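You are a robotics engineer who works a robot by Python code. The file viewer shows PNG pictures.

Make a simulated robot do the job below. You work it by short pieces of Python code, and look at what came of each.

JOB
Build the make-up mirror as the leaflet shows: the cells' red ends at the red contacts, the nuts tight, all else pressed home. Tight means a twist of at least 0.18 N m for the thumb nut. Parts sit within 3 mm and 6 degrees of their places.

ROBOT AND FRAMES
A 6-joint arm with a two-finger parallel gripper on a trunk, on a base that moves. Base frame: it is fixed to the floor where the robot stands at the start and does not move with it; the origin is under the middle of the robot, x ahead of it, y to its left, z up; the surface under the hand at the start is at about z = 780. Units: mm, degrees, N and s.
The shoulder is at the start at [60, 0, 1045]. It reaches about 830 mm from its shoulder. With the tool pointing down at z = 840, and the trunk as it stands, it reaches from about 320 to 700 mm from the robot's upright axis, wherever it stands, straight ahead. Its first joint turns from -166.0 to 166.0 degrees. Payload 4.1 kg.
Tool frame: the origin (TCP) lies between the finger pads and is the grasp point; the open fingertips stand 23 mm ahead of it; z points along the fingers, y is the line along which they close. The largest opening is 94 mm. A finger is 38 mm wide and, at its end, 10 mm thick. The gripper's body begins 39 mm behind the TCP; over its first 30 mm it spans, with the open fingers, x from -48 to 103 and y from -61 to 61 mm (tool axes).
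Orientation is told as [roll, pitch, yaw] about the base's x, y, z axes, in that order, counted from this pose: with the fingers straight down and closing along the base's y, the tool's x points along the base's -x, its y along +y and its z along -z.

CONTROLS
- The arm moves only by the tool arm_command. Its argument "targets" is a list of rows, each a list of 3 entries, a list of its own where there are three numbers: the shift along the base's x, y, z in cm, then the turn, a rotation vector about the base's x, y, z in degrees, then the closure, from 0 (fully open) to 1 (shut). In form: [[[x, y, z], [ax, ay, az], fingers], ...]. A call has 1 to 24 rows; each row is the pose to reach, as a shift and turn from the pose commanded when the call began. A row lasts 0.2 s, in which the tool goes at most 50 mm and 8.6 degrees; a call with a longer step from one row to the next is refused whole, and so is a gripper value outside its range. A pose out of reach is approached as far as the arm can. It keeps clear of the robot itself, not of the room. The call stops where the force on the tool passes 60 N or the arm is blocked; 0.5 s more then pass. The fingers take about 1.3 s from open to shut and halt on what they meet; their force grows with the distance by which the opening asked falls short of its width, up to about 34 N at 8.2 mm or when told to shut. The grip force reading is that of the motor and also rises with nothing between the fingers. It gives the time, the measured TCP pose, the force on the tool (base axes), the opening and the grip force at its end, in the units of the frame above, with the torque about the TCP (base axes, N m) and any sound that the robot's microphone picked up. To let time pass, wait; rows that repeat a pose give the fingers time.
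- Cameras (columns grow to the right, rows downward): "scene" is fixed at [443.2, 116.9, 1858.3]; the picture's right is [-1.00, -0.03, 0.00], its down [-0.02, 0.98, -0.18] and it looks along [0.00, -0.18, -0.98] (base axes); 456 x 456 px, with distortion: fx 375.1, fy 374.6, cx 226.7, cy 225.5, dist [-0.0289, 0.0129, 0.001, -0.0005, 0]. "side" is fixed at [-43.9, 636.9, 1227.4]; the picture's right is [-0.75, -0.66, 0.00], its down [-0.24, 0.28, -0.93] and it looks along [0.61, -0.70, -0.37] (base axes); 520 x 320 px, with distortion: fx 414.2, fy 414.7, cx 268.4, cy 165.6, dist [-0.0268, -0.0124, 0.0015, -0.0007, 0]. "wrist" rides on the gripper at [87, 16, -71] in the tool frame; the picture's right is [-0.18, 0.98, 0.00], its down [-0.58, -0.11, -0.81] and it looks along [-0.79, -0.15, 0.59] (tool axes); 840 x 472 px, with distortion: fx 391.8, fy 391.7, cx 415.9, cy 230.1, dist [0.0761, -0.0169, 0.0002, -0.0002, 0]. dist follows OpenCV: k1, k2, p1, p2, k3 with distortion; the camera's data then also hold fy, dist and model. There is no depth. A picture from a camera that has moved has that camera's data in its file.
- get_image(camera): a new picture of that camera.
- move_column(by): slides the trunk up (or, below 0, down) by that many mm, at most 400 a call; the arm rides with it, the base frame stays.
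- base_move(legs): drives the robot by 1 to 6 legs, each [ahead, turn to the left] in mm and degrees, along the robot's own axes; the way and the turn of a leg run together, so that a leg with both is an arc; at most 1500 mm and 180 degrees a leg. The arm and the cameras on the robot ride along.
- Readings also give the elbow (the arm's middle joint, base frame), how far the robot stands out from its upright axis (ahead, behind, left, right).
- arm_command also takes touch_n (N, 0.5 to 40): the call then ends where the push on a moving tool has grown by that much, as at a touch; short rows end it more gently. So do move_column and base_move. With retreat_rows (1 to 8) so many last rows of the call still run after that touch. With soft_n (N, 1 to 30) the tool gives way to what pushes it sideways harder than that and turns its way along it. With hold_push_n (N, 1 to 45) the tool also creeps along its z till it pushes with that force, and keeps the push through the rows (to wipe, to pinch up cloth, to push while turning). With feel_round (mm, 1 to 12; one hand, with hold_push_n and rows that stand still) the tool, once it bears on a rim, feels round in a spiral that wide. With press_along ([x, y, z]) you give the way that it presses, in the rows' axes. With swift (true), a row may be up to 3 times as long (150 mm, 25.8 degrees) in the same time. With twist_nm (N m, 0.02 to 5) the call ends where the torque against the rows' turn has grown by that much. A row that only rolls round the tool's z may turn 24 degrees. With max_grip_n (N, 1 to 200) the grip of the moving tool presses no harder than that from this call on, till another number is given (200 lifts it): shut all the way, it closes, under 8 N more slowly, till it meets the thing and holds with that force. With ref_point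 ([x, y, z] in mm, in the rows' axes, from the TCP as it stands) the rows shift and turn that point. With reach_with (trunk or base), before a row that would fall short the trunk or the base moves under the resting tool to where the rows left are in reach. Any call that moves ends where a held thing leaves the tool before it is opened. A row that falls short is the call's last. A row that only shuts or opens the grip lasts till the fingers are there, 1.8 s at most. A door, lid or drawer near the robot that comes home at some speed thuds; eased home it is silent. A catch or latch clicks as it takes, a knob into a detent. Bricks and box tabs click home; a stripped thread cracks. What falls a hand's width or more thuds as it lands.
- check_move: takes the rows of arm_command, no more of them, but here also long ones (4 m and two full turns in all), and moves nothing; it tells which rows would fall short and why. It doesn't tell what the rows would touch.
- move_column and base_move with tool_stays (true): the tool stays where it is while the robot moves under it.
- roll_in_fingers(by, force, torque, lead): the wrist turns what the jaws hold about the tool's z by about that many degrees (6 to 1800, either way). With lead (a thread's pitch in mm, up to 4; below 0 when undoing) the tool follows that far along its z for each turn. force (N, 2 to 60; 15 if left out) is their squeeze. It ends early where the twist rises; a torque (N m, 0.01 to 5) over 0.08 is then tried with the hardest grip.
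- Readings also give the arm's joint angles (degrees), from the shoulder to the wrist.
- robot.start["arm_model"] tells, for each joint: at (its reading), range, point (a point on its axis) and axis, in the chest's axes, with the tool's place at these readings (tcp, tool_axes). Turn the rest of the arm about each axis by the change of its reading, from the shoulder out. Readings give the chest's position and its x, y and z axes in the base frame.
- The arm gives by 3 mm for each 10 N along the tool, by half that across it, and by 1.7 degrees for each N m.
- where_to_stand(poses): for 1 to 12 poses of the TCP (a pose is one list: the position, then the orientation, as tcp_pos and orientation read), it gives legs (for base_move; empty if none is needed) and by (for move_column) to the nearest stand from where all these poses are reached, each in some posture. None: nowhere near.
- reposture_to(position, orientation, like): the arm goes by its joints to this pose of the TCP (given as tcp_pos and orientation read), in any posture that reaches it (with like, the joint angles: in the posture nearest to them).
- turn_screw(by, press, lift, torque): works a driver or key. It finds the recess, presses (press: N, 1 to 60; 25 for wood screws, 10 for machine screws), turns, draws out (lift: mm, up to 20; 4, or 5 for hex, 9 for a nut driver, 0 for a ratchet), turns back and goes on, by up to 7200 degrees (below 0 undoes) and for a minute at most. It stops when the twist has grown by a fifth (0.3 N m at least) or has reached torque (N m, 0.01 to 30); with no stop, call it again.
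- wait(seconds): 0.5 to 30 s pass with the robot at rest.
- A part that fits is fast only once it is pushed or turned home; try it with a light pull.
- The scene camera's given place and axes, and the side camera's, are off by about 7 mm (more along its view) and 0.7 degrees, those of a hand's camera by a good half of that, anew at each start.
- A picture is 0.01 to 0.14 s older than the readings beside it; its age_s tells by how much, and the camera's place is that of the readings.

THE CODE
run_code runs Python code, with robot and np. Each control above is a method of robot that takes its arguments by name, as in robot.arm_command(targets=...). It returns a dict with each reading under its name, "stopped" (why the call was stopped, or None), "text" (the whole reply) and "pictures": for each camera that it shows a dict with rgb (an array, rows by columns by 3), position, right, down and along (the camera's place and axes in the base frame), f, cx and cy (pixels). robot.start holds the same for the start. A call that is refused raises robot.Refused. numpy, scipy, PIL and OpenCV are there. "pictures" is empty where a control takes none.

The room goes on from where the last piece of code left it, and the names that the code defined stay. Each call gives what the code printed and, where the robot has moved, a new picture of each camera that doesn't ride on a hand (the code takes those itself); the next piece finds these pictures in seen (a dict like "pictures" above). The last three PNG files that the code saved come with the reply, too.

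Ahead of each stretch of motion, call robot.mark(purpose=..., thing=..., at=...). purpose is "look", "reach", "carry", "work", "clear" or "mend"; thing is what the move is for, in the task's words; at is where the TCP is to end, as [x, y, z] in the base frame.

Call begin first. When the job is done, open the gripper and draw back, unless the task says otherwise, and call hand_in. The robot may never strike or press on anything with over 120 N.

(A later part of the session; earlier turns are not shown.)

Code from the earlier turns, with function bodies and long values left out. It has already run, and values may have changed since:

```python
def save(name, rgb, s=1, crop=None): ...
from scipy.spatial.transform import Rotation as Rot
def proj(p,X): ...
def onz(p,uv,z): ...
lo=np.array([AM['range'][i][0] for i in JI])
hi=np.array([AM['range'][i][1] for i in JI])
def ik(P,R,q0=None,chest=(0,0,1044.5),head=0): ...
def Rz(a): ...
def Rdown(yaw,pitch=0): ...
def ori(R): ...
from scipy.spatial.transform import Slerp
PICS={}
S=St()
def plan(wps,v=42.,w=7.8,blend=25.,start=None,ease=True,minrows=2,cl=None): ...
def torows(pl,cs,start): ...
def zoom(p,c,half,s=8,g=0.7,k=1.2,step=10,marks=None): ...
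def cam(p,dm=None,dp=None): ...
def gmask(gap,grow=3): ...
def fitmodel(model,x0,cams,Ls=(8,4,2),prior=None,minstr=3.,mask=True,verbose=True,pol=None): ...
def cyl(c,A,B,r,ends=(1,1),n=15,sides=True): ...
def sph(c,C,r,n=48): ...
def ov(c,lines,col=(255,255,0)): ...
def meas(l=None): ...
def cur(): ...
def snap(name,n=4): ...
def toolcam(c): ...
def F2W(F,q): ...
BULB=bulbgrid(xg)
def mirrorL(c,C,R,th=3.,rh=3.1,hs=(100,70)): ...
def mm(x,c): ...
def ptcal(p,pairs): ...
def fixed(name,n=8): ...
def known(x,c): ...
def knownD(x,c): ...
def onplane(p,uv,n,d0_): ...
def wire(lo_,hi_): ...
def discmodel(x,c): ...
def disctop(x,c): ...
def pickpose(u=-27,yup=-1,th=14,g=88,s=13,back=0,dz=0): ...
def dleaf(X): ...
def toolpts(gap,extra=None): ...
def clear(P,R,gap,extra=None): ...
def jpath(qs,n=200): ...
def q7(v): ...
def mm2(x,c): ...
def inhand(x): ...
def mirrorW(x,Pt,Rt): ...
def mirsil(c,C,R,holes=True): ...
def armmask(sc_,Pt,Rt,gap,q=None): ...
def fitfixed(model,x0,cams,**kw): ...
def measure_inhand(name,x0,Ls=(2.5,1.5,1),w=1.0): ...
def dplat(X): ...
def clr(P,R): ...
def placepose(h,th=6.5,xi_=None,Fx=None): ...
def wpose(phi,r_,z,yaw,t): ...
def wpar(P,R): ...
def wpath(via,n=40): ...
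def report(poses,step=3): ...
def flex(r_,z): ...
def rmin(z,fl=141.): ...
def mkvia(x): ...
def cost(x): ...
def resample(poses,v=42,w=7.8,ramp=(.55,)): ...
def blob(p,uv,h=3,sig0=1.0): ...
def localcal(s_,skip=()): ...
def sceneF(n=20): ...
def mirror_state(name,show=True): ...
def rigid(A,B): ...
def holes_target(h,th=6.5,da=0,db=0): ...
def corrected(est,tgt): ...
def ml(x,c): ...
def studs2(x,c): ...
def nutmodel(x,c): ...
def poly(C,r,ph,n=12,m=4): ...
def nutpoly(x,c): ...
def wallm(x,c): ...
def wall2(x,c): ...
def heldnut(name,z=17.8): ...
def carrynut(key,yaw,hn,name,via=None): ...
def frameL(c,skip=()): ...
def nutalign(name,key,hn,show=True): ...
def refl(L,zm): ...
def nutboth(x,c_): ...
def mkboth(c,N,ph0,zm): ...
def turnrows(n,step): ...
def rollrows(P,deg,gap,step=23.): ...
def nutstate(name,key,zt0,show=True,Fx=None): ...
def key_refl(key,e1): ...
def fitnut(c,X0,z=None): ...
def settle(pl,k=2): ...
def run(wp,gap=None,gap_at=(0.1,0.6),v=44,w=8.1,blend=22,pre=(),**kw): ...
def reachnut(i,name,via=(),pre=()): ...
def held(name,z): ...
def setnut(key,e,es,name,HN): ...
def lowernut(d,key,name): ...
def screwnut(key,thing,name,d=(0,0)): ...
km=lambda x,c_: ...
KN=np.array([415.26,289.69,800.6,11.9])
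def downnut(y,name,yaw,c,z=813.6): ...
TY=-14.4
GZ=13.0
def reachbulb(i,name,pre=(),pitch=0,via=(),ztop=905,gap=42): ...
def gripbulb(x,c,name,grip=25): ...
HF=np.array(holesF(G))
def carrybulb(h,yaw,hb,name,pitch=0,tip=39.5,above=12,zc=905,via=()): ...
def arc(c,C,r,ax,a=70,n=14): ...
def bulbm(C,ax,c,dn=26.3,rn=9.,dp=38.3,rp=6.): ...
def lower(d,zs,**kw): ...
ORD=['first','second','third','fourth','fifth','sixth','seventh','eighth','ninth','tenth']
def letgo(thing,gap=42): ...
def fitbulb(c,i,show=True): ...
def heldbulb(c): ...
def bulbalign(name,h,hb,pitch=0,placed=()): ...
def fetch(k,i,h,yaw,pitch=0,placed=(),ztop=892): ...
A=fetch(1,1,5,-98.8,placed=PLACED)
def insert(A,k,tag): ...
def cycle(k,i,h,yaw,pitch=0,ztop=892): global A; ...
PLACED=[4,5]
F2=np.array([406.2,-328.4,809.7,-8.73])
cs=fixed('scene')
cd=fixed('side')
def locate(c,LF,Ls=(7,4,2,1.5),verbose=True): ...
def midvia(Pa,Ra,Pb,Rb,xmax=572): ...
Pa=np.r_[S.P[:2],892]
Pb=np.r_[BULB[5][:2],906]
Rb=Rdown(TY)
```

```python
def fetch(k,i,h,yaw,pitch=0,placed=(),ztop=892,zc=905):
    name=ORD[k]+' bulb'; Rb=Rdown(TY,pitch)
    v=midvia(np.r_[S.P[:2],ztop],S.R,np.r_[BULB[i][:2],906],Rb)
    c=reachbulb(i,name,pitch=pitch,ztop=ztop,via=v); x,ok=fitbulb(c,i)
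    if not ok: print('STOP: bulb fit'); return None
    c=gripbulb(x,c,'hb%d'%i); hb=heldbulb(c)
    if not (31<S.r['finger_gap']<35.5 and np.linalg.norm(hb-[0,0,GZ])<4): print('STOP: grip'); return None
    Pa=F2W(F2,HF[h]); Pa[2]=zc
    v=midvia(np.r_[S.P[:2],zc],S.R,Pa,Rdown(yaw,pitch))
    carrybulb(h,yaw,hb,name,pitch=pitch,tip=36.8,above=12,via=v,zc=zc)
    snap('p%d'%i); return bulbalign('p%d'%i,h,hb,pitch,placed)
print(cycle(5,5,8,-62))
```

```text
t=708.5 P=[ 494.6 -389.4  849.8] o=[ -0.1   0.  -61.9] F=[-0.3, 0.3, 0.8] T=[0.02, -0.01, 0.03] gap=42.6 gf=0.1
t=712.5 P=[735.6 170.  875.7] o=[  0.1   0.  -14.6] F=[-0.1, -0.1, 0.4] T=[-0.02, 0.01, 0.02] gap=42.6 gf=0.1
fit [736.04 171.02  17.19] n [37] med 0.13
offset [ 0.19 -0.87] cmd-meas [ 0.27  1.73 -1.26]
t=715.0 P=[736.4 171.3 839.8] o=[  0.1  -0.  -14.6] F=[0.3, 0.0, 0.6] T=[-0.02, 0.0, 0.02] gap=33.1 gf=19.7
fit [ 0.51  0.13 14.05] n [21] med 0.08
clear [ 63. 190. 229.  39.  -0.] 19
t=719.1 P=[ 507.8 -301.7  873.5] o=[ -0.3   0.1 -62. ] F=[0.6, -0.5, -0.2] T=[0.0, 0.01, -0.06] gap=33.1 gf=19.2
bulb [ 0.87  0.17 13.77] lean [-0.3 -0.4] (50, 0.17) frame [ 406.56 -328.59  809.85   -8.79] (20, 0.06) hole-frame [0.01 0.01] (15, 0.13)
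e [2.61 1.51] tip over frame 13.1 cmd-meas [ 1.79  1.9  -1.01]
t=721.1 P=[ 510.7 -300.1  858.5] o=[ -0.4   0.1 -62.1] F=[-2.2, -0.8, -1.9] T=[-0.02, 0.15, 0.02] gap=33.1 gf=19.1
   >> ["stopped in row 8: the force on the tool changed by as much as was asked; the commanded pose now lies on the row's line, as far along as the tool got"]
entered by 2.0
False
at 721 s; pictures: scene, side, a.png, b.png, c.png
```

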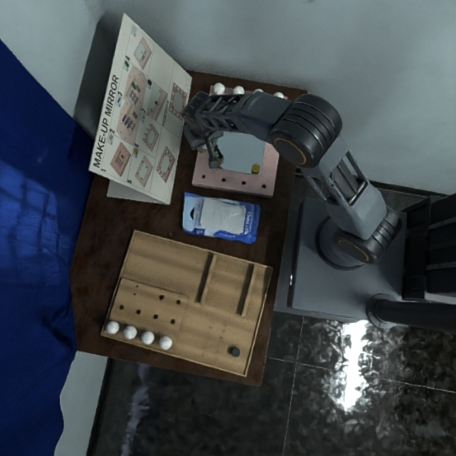

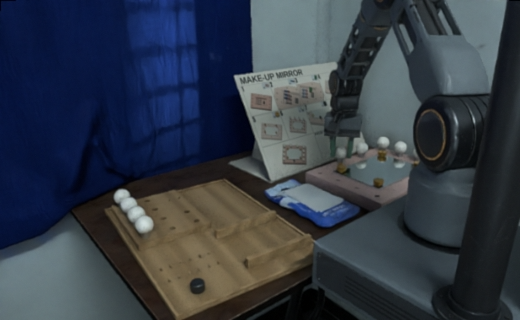

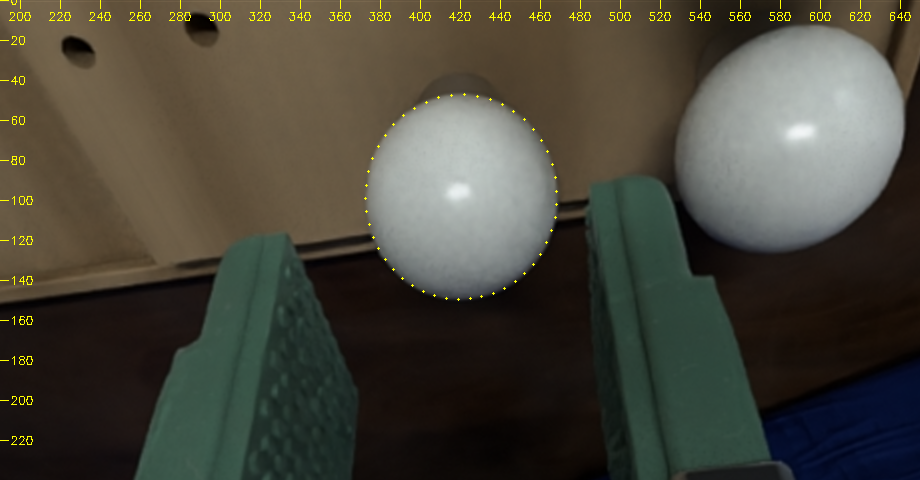

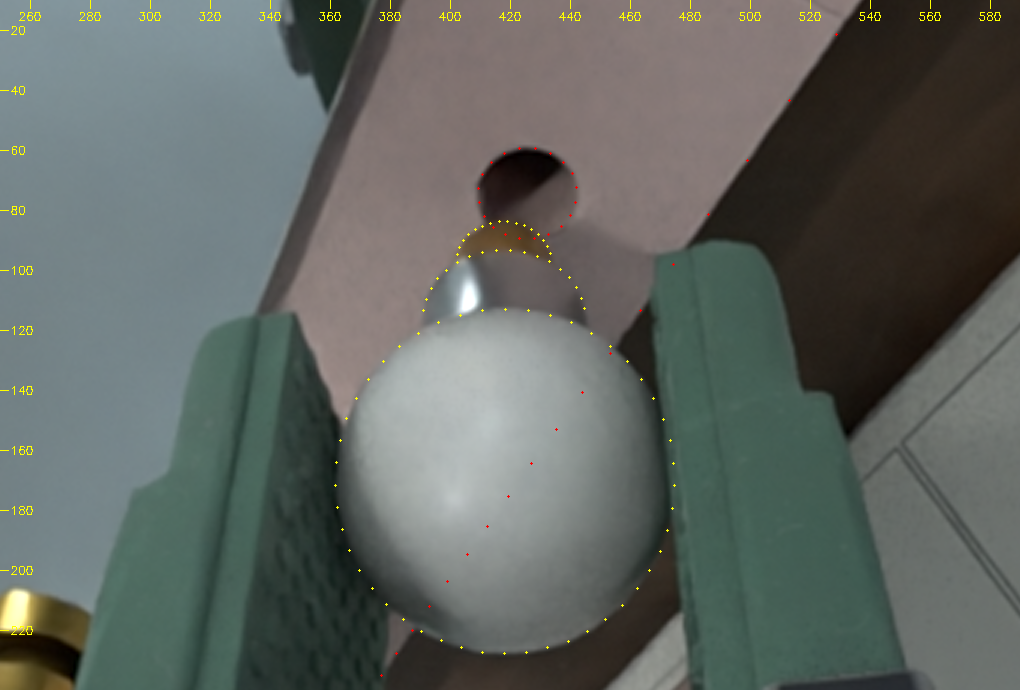

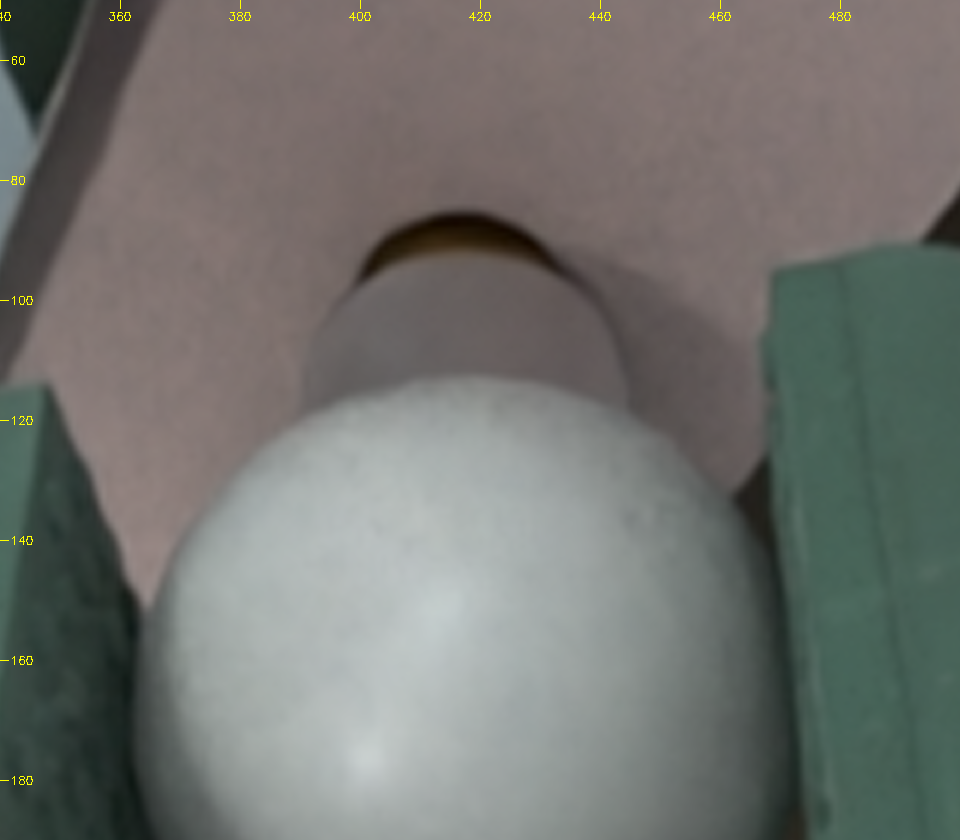

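```python
def press(A,k,tag,d=(0,0)):
    name=ORD[k]+' bulb'; zin=A['Pt'][2]-A['h']; dep=zin-meas()[0][2]
    robot.mark(purpose='work',thing=name,at=[float(S.P[0]),float(S.P[1]),float(zin-10.6)])
    L=10.6-dep+7.5; n=int(np.ceil(L/1.5))
    r=lower(d,np.linspace(0,L,n+1)[1:],touch_n=22); snapd='snap' in r['text']
    c=snap(tag); t=toolcam(c); t['mask']=gmask(c['gap'],1)
    xb=fitmodel(lambda x,c_:sph(c_,x,17.2),A['x'][:3],[t],Ls=(8,4,2,1.5),minstr=2,verbose=False)
    nk=(c['Pt']+c['Rt']@xb)[2]-26.25-A['Fx'][2]; print('snap',snapd,'slid',(xb-A['x'][:3]).round(2),'neck over frame %.2f'%nk)
    save('c.png',zoom(c,(420,120),(80,70),4,step=20,k=1.2,g=.8))
    return snapd and nk<1.6
print(S.P,meas()[0])
ok=press(A,5,'q5',(-0.7,-0.4))
if ok: PLACED.append(8)
```

```text
[ 511.91181129 -298.55026407  858.49076644] [ 510.6952389  -300.06899899  858.49076644]
t=723.6 P=[ 510.4 -299.9  850.4] o=[ -0.1  -0.4 -62. ] F=[-3.9, 0.4, 18.9] T=[-0.03, 0.14, -0.01] gap=33.1 gf=19.4
   >> ['heard: snap']
snap True slid [-0.1  -0.04  0.11] neck over frame 0.38
at 724 s; pictures: scene, side, c.png
```

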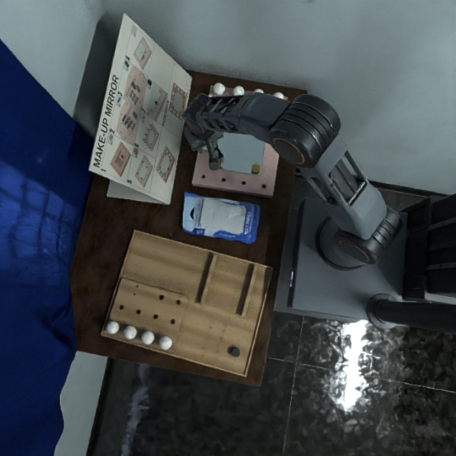

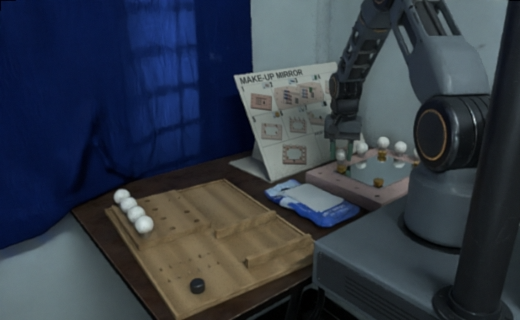

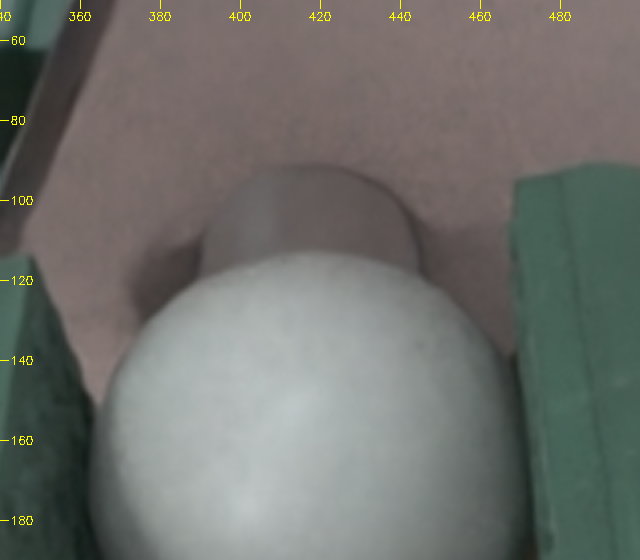

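```python
l=S.r
for h,yaw,p in ((3,-98.8,0),(2,-98.8,0),(0,-98.8,-10)):
    R=Rdown(yaw,p); Hh=F2W(F2,HF[h]); 
    pl=[(np.array([480,0,905.]),Rdown(-55,p),0),(Hh+[0,0,95],R,0),(Hh+[0,0,62],R,0),(Hh+[0,0,30],R,0)]
    print(h,robot.check_move(targets=torows(pl,[S.c]*4,cur()))['text'][:300],clr(Hh+[0,0,38],R).round(0))
    q,err=ik(Hh+[0,0,38],R,q0=[20,20,0,120,0,30,30],chest=np.array(l['chest position']),head=l['robot x, y, heading'][2]); print(q.round(0),err)
Hh=F2W(F2,[-98,0.4,0]); print(Hh)
for yaw in (-8.8,-55,-98.8):
    R=Rdown(yaw); pl=[(np.array([450,0,905.]),Rdown(-40),0),(Hh+[0,0,95],R,0),(Hh+[0,0,22],R,0)]
    print(yaw,robot.check_move(targets=torows(pl,[S.c]*3,cur()))['text'][:300],clr(Hh+[0,0,30],R).round(0))
print(lo,hi)
```

```text
3 every row is in reach [243. 299.  64. 290.   1.]
[ 31.  17.   0. 144.  -0.  19.  60.] 3.8581507635116793e-13
2 every row is in reach [184. 299. 123. 266.   1.]
[ 25.  23.   0. 133.  -0.  24.  65.] 1.8761380578256755e-13
0 every row is in reach [ 72. 307. 242. 236.  -2.]
[ 15.  35.   0. 111. -18.  33.  91.] 1.2812722843211776e-13
[ 309.39608532 -313.13035356  809.7       ]
-8.8 every row is in reach [251. 165.  58. 464.  -7.]
-55 every row is in reach [234. 145.  36. 453.  -7.]
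-98.8 every row is in reach [252. 165.  84. 411.  -7.]
[-164.  -84.    2. -164. -115. -172.] [164. 118. 147. 164. 115. 172.]
at 724 s; pictures: scene, side
```

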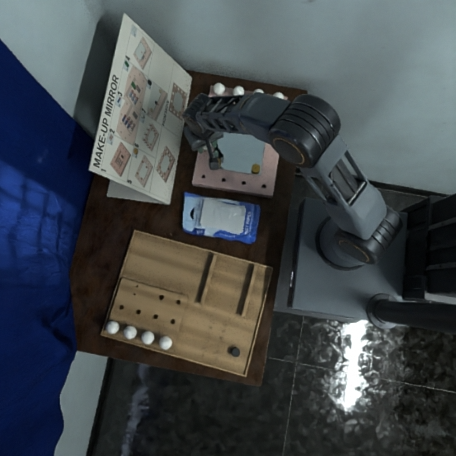

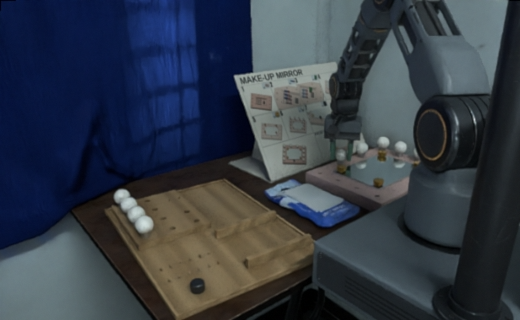

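```python
def insert(A,k,tag):
    d=A['e']-0.55*A['cm'][:2]; h=A['h']; zin=A['Pt'][2]-h
    zs=list(np.linspace(0,h-2,4)[1:])+[h-2+1.8*(i+1) for i in range(6)]
    r=lower(d,zs,touch_n=4); dep=zin-meas()[0][2]; print('entered by %.1f'%dep)
    if dep<1.7:
        c=snap(tag+'x'); save('c.png',zoom(c,(420,120),(80,70),6,step=20,k=1.2,g=.8)); return False
    f=np.array(r['ft_force'][:2]); return press(A,k,tag,0.25*f if np.linalg.norm(f)>1.5 else (0,0))
def cycle(k,i,h,yaw,pitch=0,ztop=892,zc=905):
    global A
    letgo(ORD[k-1]+' bulb')
    A=fetch(k,i,h,yaw,pitch=pitch,placed=tuple(PLACED),ztop=ztop,zc=zc)
    if A is None or not A['ok']: print('STOP before insert'); return False
    ok=insert(A,k,'q%d'%i)
    if ok: PLACED.append(h)
    return ok
F2=np.array([406.6,-328.1,809.75,-8.76])
print(PLACED, cycle(6,6,3,-98.8,zc=896))
```

```text
t=724.3 P=[ 510.2 -300.6  850.8] o=[  0.2  -0.1 -62.1] F=[-1.0, 0.1, 0.6] T=[0.02, -0.01, 0.0] gap=42.3 gf=0.0
t=728.2 P=[603.9 262.4 874.8] o=[ -0.3   0.2 -14.8] F=[-0.4, -0.2, -0.4] T=[-0.02, -0.03, -0.03] gap=42.3 gf=0.1
fit [604.1  262.29  17.25] n [37] med 0.18
offset [-0.25 -0.18] cmd-meas [ 0.92 -0.44 -0.07]
t=729.9 P=[604.2 260.2 838.2] o=[ -0.4   0.2 -14.8] F=[0.0, 0.0, 0.5] T=[0.01, 0.02, -0.02] gap=33.4 gf=17.6
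fit [ 0.22  0.16 12.29] n [21] med 0.13
clear [200. 299.  64.  30.  -2.] 19
t=734.0 P=[ 337.2 -181.9  871.6] o=[  0.1  -0.  -98.8] F=[0.6, 0.4, -0.2] T=[-0.01, 0.03, 0.03] gap=33.2 gf=19.8
bulb [ 0.41  0.05 12.23] lean [ 0.8 -0.8] (52, 0.14) frame [ 406.34 -328.91  810.29   -8.72] (56, 0.09) hole-frame [-0.04 -0.  ] (12, 0.07)
e [-0.13 -0.26] tip over frame 12.0 cmd-meas [ 0.74  0.3  -0.49]
t=736.0 P=[ 337.1 -182.7  857.1] o=[  0.2  -0.  -98.8] F=[0.0, 0.7, -3.0] T=[0.01, 0.0, 0.0] gap=33.2 gf=20.2
   >> ["stopped in row 8: the force on the tool changed by as much as was asked; the commanded pose now lies on the row's line, as far along as the tool got"]
entered by 2.2
t=738.4 P=[ 336.3 -182.   848.3] o=[  0.1  -0.1 -98.8] F=[-1.5, 2.4, 21.1] T=[0.06, 0.07, 0.03] gap=33.2 gf=20.5
   >> ['heard: snap']
snap True slid [-0.19  0.05  0.09] neck over frame -0.29
[4, 5, 6, 7, 9, 8, 3] True
at 738 s; pictures: scene, side, a.png, b.png, c.png
```

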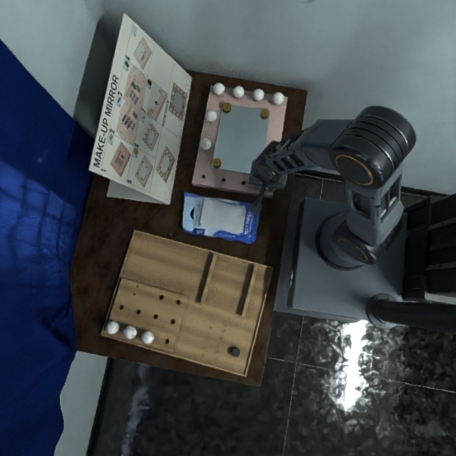

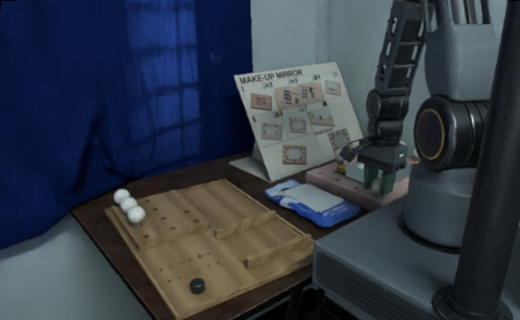

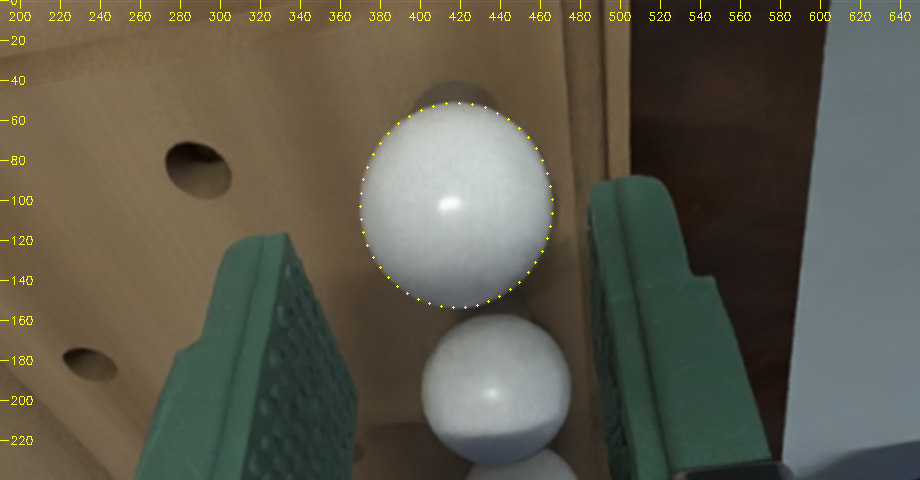

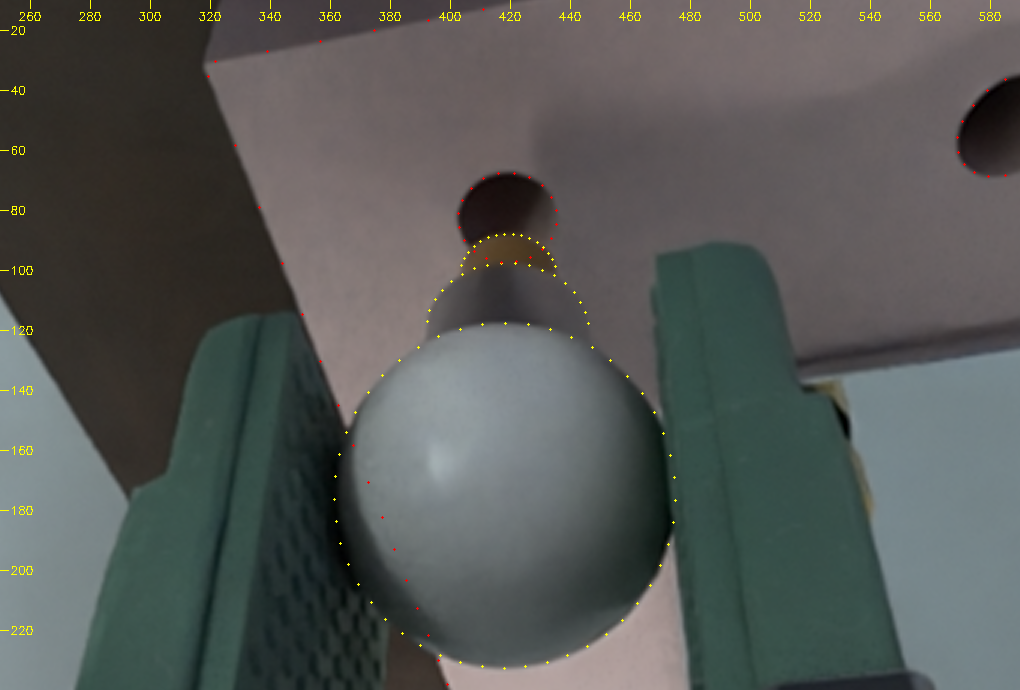

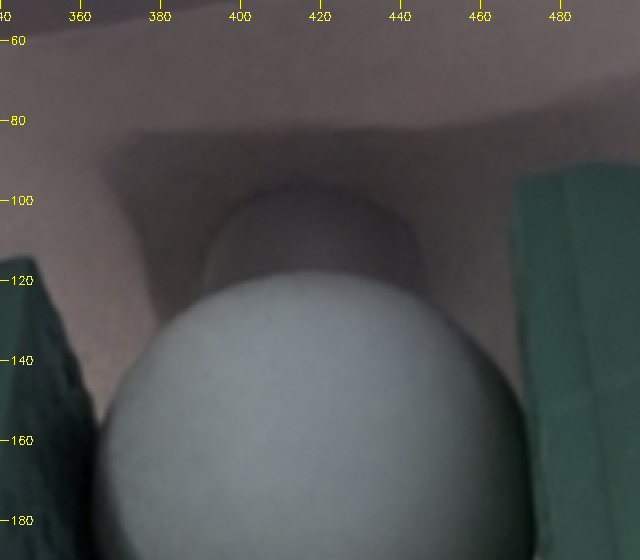

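```python
F2=np.array([406.5,-328.4,809.9,-8.75])
print(cycle(7,7,2,-98.8,zc=900))
```

```text
t=739.3 P=[ 335.8 -181.9  846.8] o=[  0.1  -0.1 -98.8] F=[0.3, -0.4, -0.9] T=[-0.01, 0.01, 0.03] gap=42.2 gf=0.0
t=742.9 P=[653.  250.  873.9] o=[  0.1  -0.  -14.4] F=[0.5, -0.6, -0.4] T=[-0.02, 0.01, 0.01] gap=42.2 gf=0.0
fit [652.66 250.2   17.08] n [37] med 0.14
offset [-0.08  0.15] cmd-meas [ 0.03 -0.31  0.39]
t=745.1 P=[652.2 250.5 838.7] o=[  0.2  -0.1 -14.5] F=[0.3, 0.1, -0.2] T=[0.04, 0.01, 0.01] gap=33.4 gf=20.2
fit [ 0.11  0.13 13.61] n [22] med 0.10
clear [154. 299. 123.  34.  -1.] 18
t=749.3 P=[ 396.4 -190.6  870.8] o=[  0.    0.1 -99.1] F=[1.0, 0.1, -0.2] T=[-0.01, 0.01, 0.02] gap=33.4 gf=19.8
bulb [ 0.15  0.16 13.78] lean [-0.4 -0.4] (54, 0.1) frame [ 406.51 -328.6   809.46   -8.74] (59, 0.08) hole-frame [-0.01  0.01] (16, 0.05)
e [ 0.42 -0.03] tip over frame 10.9 cmd-meas [ 0.25 -0.03  1.33]
t=751.5 P=[ 397.3 -190.8  856.5] o=[  0.    0.1 -99. ] F=[-1.0, 0.8, -2.8] T=[0.06, 0.03, 0.01] gap=33.4 gf=20.4
   >> ["stopped in row 9: the force on the tool changed by as much as was asked; the commanded pose now lies on the row's line, as far along as the tool got"]
entered by 3.5
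t=753.6 P=[ 395.4 -190.7  849.8] o=[  0.1  -0.  -99. ] F=[-1.5, 1.2, 17.0] T=[0.0, 0.05, 0.01] gap=33.4 gf=20.1
   >> ['heard: snap']
snap True slid [ 0.04 -0.05 -0.08] neck over frame 0.85
True
at 754 s; pictures: scene, side, a.png, b.png, c.png
```

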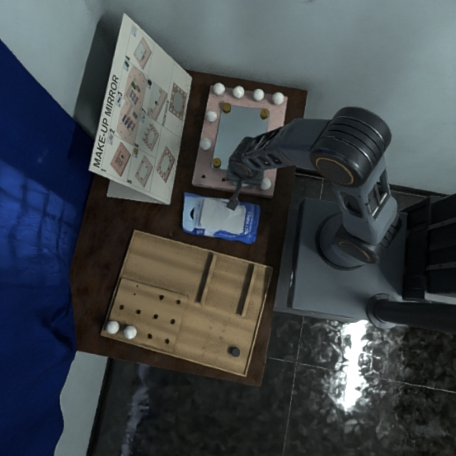

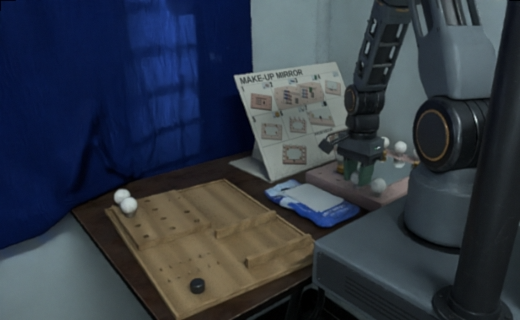

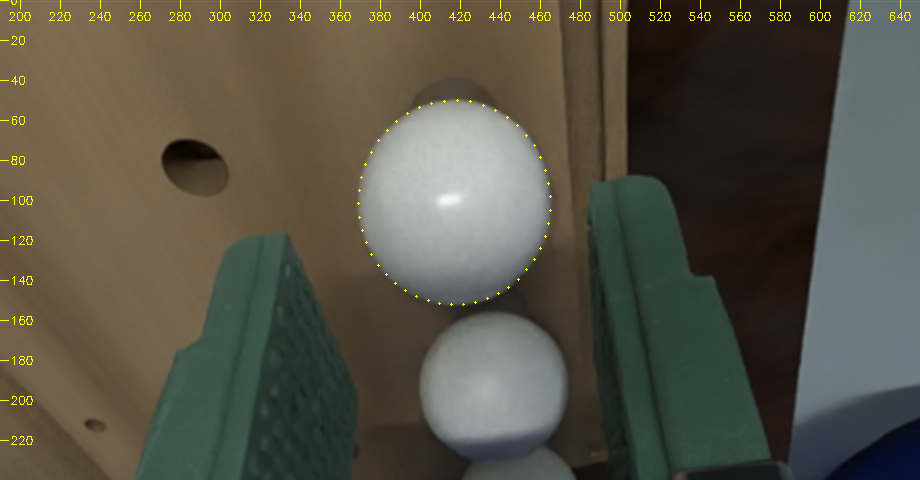

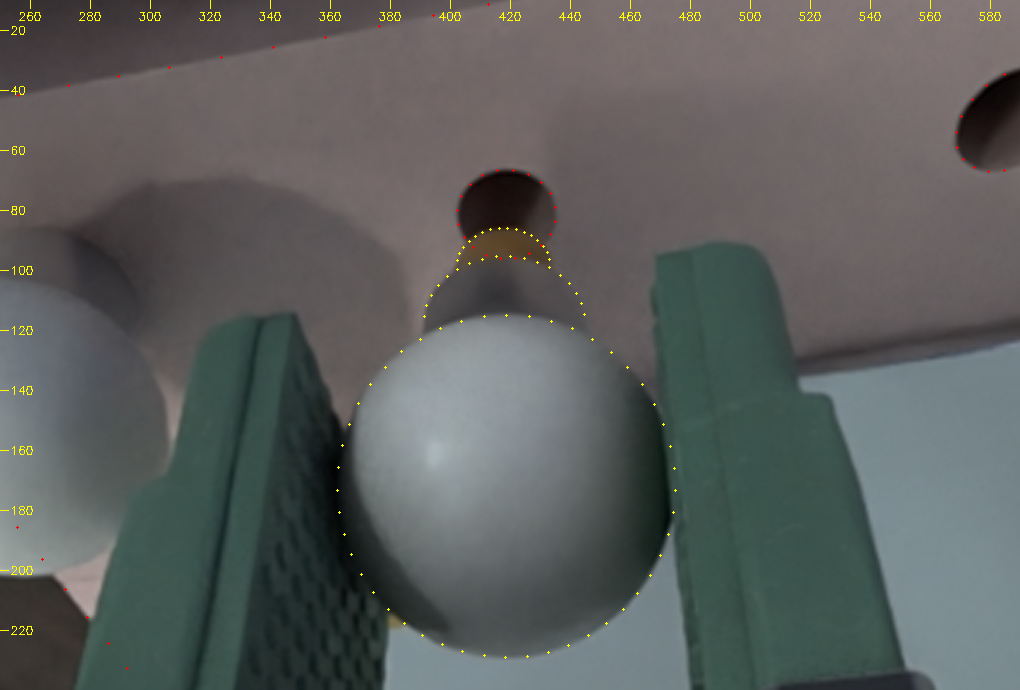

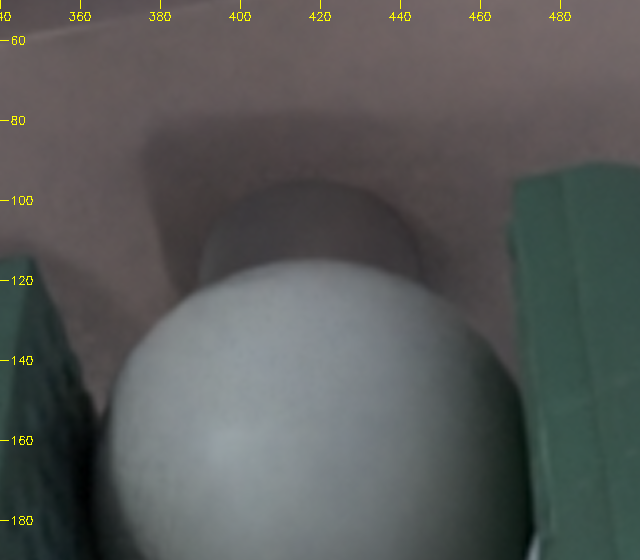

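```python
print(cycle(8,8,1,-98.8,zc=902))
```

```text
t=754.5 P=[ 396.2 -191.8  850.9] o=[  0.1  -0.  -99. ] F=[0.7, -0.1, -0.3] T=[0.0, 0.03, 0.0] gap=42.5 gf=0.1
t=758.2 P=[699.9 236.5 876.9] o=[  0.3   0.2 -14.5] F=[-0.4, -0.4, -0.7] T=[-0.03, -0.04, 0.04] gap=42.5 gf=0.0
fit [701.72 237.19  17.2 ] n [31] med 0.09
offset [ 0.58 -0.45] cmd-meas [ 1.18  0.78 -2.29]
t=760.7 P=[702.2 236.2 840.9] o=[  0.2   0.2 -14.5] F=[-0.2, 0.4, 1.0] T=[-0.02, -0.02, 0.02] gap=33.2 gf=20.3
fit [ 0.75  0.29 14.07] n [16] med 0.12
clear [107. 299. 182.  36.  -0.] 18
t=764.8 P=[ 456.6 -200.7  874.5] o=[  0.1   0.1 -99. ] F=[-0.3, 1.2, -0.1] T=[-0.04, -0.01, -0.06] gap=33.2 gf=20.0
bulb [ 0.64  0.13 14.31] lean [-0.4 -0.6] (54, 0.08) frame [ 406.51 -328.83  810.28   -8.72] (71, 0.11) hole-frame [-0.01 -0.06] (17, 0.05)
e [-0.16  0.  ] tip over frame 13.0 cmd-meas [-0.54  0.03 -1.67]
t=766.9 P=[ 456.7 -200.9  858.2] o=[  0.1   0.1 -98.9] F=[0.2, -0.1, -3.7] T=[-0.02, 0.02, 0.04] gap=33.2 gf=20.3
   >> ["stopped in row 8: the force on the tool changed by as much as was asked; the commanded pose now lies on the row's line, as far along as the tool got"]
entered by 3.3
t=769.0 P=[ 456.  -200.   850.4] o=[  0.1   0.  -98.9] F=[-1.8, 1.4, 14.1] T=[0.03, 0.06, -0.02] gap=33.2 gf=20.2
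   >> ['heard: snap']
snap True slid [-0.12 -0.03  0.03] neck over frame -0.12
True
at 769 s; pictures: scene, side, a.png, b.png, c.png
```

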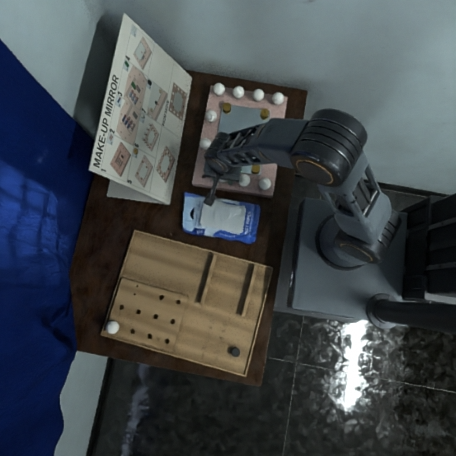

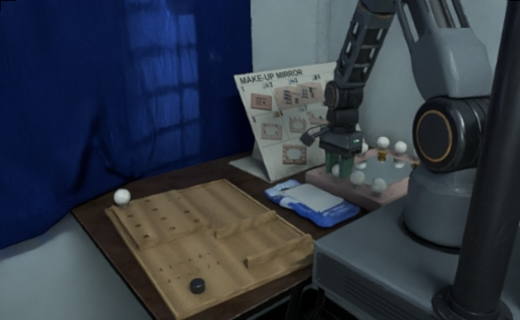

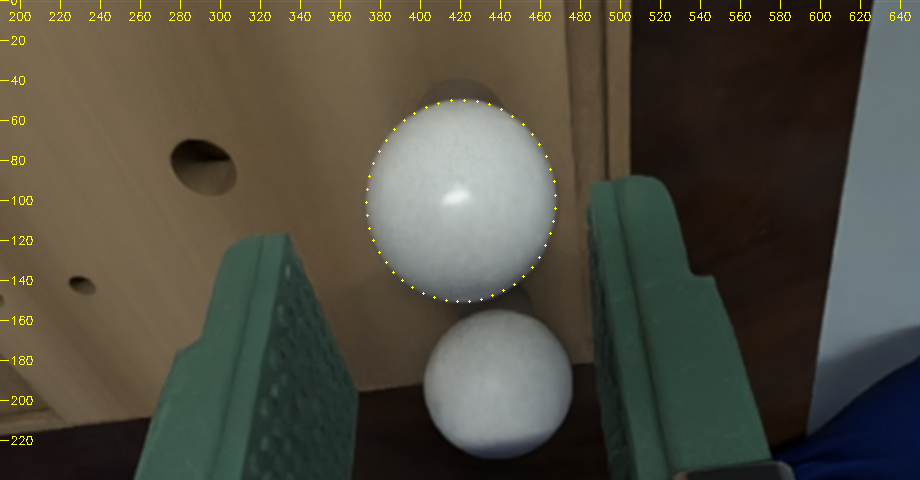

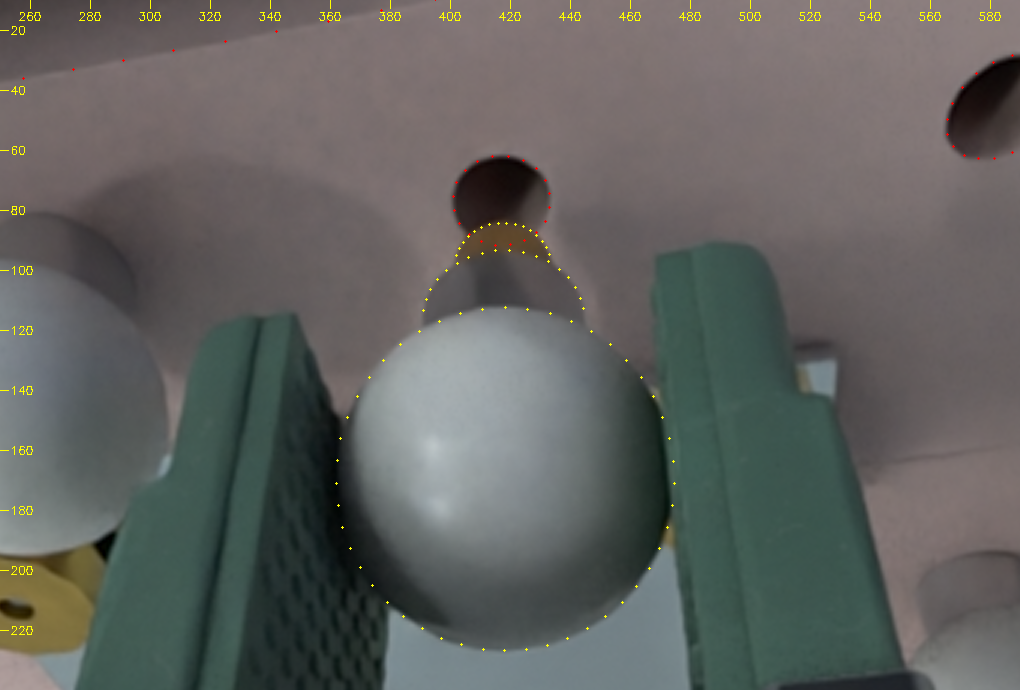

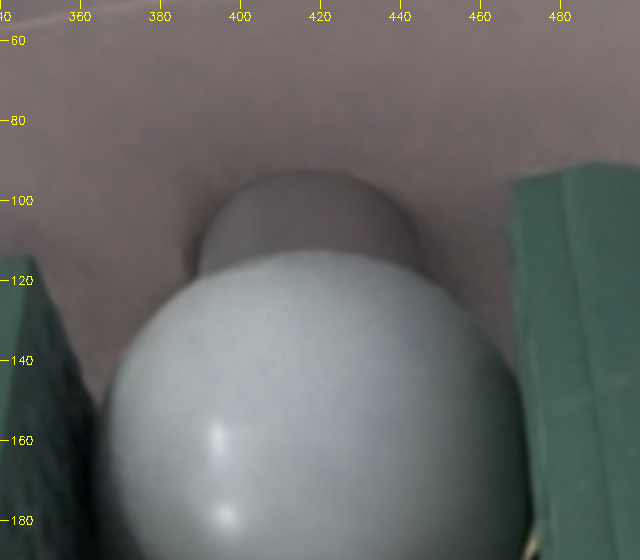

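```python
letgo('ninth bulb')
A=fetch(9,9,0,-98.8,pitch=-10,placed=tuple(PLACED),ztop=892,zc=905)
print(A and A['ok'])
```

```text
t=769.7 P=[ 455.8 -201.5  852.3] o=[  0.1   0.  -98.9] F=[0.0, 0.3, -0.4] T=[-0.01, 0.0, 0.02] gap=42.0 gf=0.1
t=773.2 P=[746.9 226.4 878.6] o=[ -0.  -10.  -14.6] F=[0.0, -0.5, -0.3] T=[0.0, -0.02, 0.01] gap=42.0 gf=0.0
fit [750.71 224.41  17.4 ] n [42] med 0.12
offset [ 1.18 -0.81] cmd-meas [ 0.29 -0.62 -1.  ]
t=775.7 P=[747.4 224.2 839.8] o=[ -0.1  -9.9 -14.6] F=[0.2, -0.3, -0.1] T=[-0.02, -0.01, -0.01] gap=33.4 gf=20.8
fit [ 0.21  0.02 13.6 ] n [15] med 0.23
clear [ 60. 309. 243.  39.  -4.] 18
t=779.6 P=[ 515.8 -206.2  873.8] o=[  0.1 -10.  -98.8] F=[-0.2, -0.3, -0.4] T=[0.01, 0.03, 0.01] gap=33.4 gf=21.2
bulb [ 0.48  0.11 13.52] lean [ 0.7 -0.9] (53, 0.11) frame [ 406.48 -328.06  810.21   -8.67] (46, 0.14) hole-frame [ 0.05 -0.09] (15, 0.1)
e [-0.81  0.2 ] tip over frame 13.2 cmd-meas [-0.08 -0.54 -1.51]
True
at 780 s; pictures: scene, side, a.png, b.png
```

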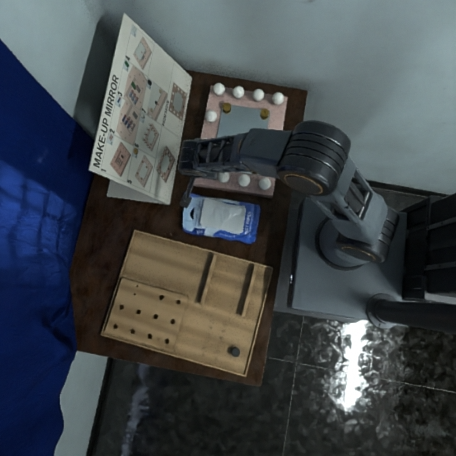

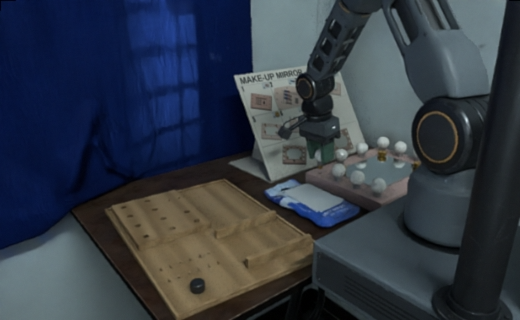

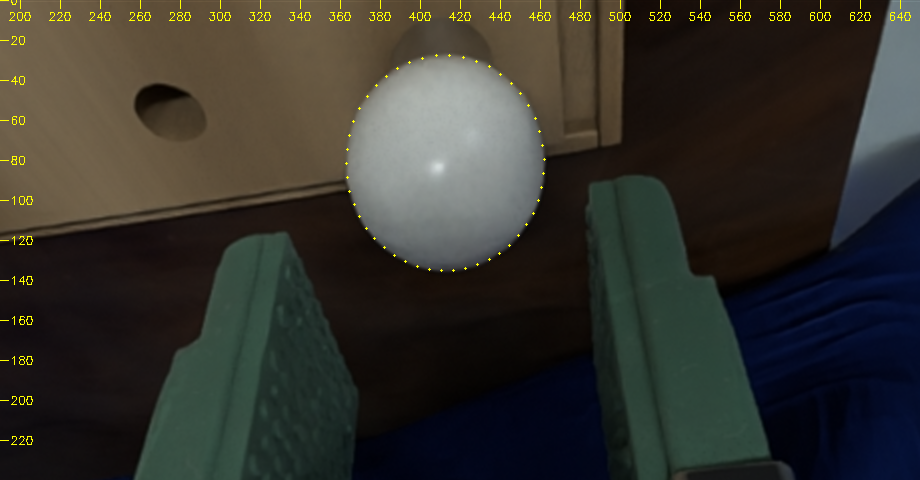

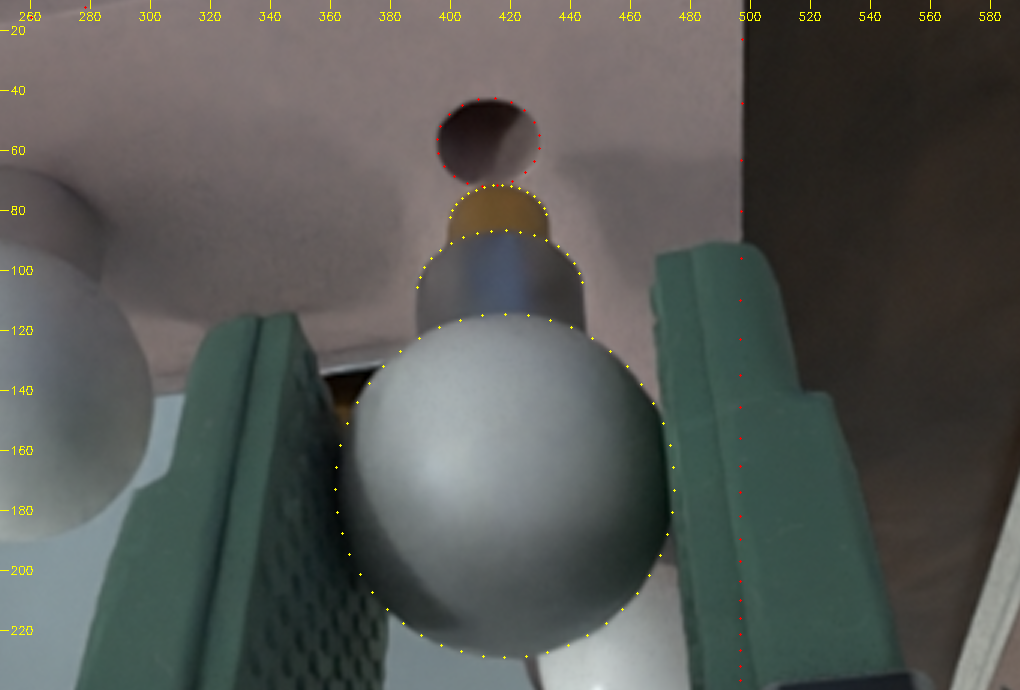

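```python
ok=insert(A,9,'q9'); print(ok)
if ok: PLACED.append(0)
cands=[]
for n_,p in PICS.items():
    try:
        c=cam(p); X=F2W(F2,[-98,0.4,5]); 
        if (X-c['position'])@c['along']<40: continue
        uv=proj(c,X[None])[0]
        if 20<uv[0]<820 and 20<uv[1]<450 and gmask(c['gap'])[int(uv[1]),int(uv[0])]==0: cands.append((round(np.linalg.norm(X-c['position'])),n_,uv.round(),round(ori(c['Rt'])[2])))
    except Exception as e: pass
cands.sort(key=lambda a:a[0]); print(cands[:12])
ims=[zoom(cam(PICS[n_]),uv,(25,25),6,k=1.3,g=.8) for _,n_,uv,_ in cands[:8]]
while len(ims)<8: ims.append(ims[0]*0)
save('a.png',np.vstack([np.hstack(ims[:4]),np.hstack(ims[4:8])]))
```

```text
t=781.7 P=[ 514.7 -207.   857.6] o=[  0.1 -10.  -98.9] F=[0.4, 0.4, -3.0] T=[0.02, -0.04, 0.03] gap=33.4 gf=21.2
   >> ["stopped in row 8: the force on the tool changed by as much as was asked; the commanded pose now lies on the row's line, as far along as the tool got"]
entered by 2.9
t=784.2 P=[ 513.8 -206.5  849.5] o=[  0.2 -10.  -98.8] F=[-0.8, 1.7, 18.6] T=[0.0, 0.08, -0.01] gap=33.4 gf=20.7
   >> ['heard: snap']
snap True slid [-0.26 -0.03  0.13] neck over frame -0.45
True
[(166, 'w14', array([274., 260.]), -99), (172, 'cp-1', array([278., 240.]), -99), (172, 'a4c', array([134., 154.]), -28), (177, 'a4', array([151., 132.]), -28), (177, 'a4b', array([146., 140.]), -28), (177, 'a4d0', array([676., 190.]), 171), (189, 'cp0', array([203., 244.]), -99), (205, 'w12', array([108., 290.]), -99), (207, 'w11', array([110., 283.]), -99), (209, 'w13', array([112., 277.]), -99), (212, 'w10', array([127., 257.]), -99), (240, 'w9', array([187., 187.]), -98)]
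at 784 s; pictures: scene, side, c.png, a.png
```

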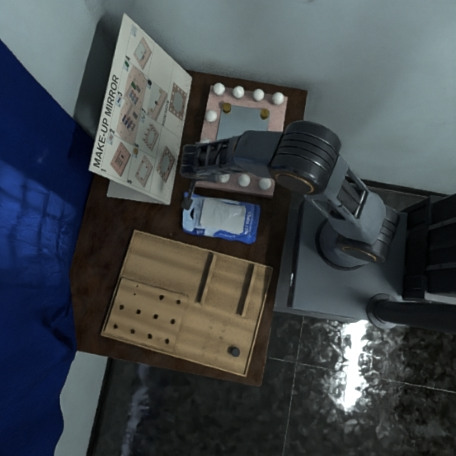

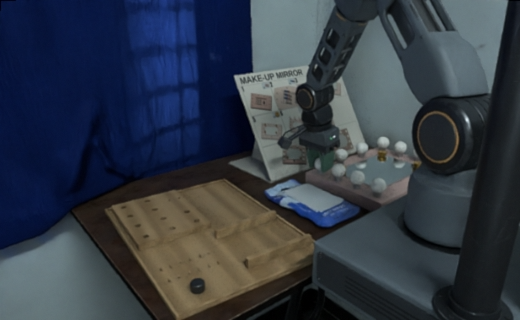

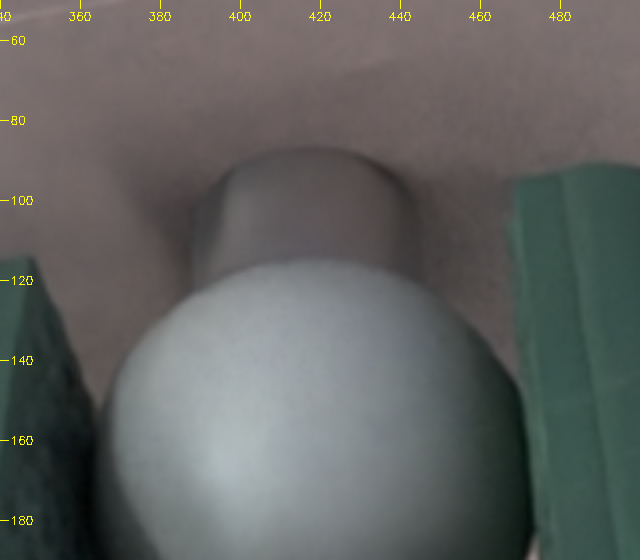

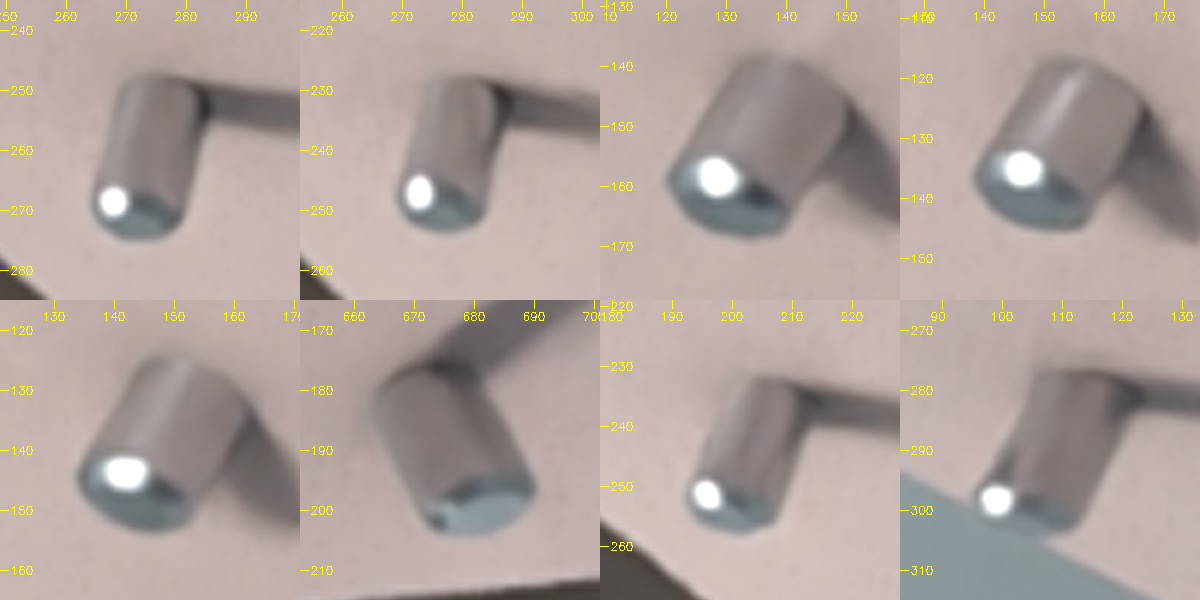

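```python
cs_=[];Fs=[]
for n_ in ('w14','cp-1','a4c','a4','a4b','a4d0'):
    c=cam(PICS[n_]); c['Fx']=locate(c,frameL(c),verbose=False); cs_.append(c)
shm=lambda x,c_:cyl(c_,F2W(c_['Fx'],[x[0],x[1],0]),F2W(c_['Fx'],[x[0],x[1],x[2]]),x[3],n=8)
xs=fitmodel(shm,[-98,0.3,9.5,3],cs_,Ls=(4,2.5,1.5),minstr=2)
c=cam(PICS['n3']); Rt_=Rz(14.4)
for nm_,px,z in (('left wall',(708,112),789.9),('near wall',(520,-2),789.9),('chock',(545,168),790),('chock',(592,161),790),('chock',(633,155),790)):
    w=onz(c,np.array(px,float),z); print(nm_,(Rt_@(w-np.r_[KN[:2],0]))[:2].round(1))
letgo('tenth bulb')
R=Rdown(TY); robot.mark(purpose='reach',thing='knob',at=[KN[0],KN[1],813.8])
wp=[(np.r_[S.P[:2],894],S.R),(np.r_[KN[:2],885],R),(np.r_[KN[:2],848],R)]
print(np.min([clr(p_,r_) for p_,r_,_ in plan(wp)],0).round(0))
run(wp,gap=32,gap_at=(0.25,0.7))
c=snap('k0')
km=lambda x,c_:cyl(c_,[x[0],x[1],785.6],[x[0],x[1],799.3],x[2],n=6)
xk=fitmodel(km,[KN[0],KN[1],11.9],[c],Ls=(10,5,2,1.5),minstr=2); print('e',xk[:2]-c['Pt'][:2],'cm',S.P-c['Pt'])
save('a.png',zoom(c,(420,110),(200,110),3,step=20,marks=[ov(c,km(xk,c))]))
```

```text
fit [-9.801e+01  7.000e-02  9.220e+00  2.880e+00] n [49, 29, 51, 43, 46, 43] med 0.21
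left wall [27.2 51.9]
near wall [-30.9 -20.9]
chock [46.1 -7.3]
chock [45.7 12.9]
chock [45.5 29.7]
t=784.9 P=[ 513.5 -207.7  848.1] o=[  0.2 -10.  -98.8] F=[0.3, -0.1, -0.7] T=[-0.02, 0.02, -0.01] gap=42.3 gf=0.0
[ 84. 309. 121.  88.   1.]
t=788.5 P=[415.7 288.8 849.4] o=[  0.1   0.1 -14.6] F=[0.0, -1.6, -0.2] T=[0.03, 0.0, 0.0] gap=32.2 gf=0.0
fit [413.89 288.75  11.88] n [57] med 0.08
e [-1.73398962 -0.59423554] cm [-0.36281453  0.34899476 -1.21403302]
at 789 s; pictures: scene, side, a.png
```

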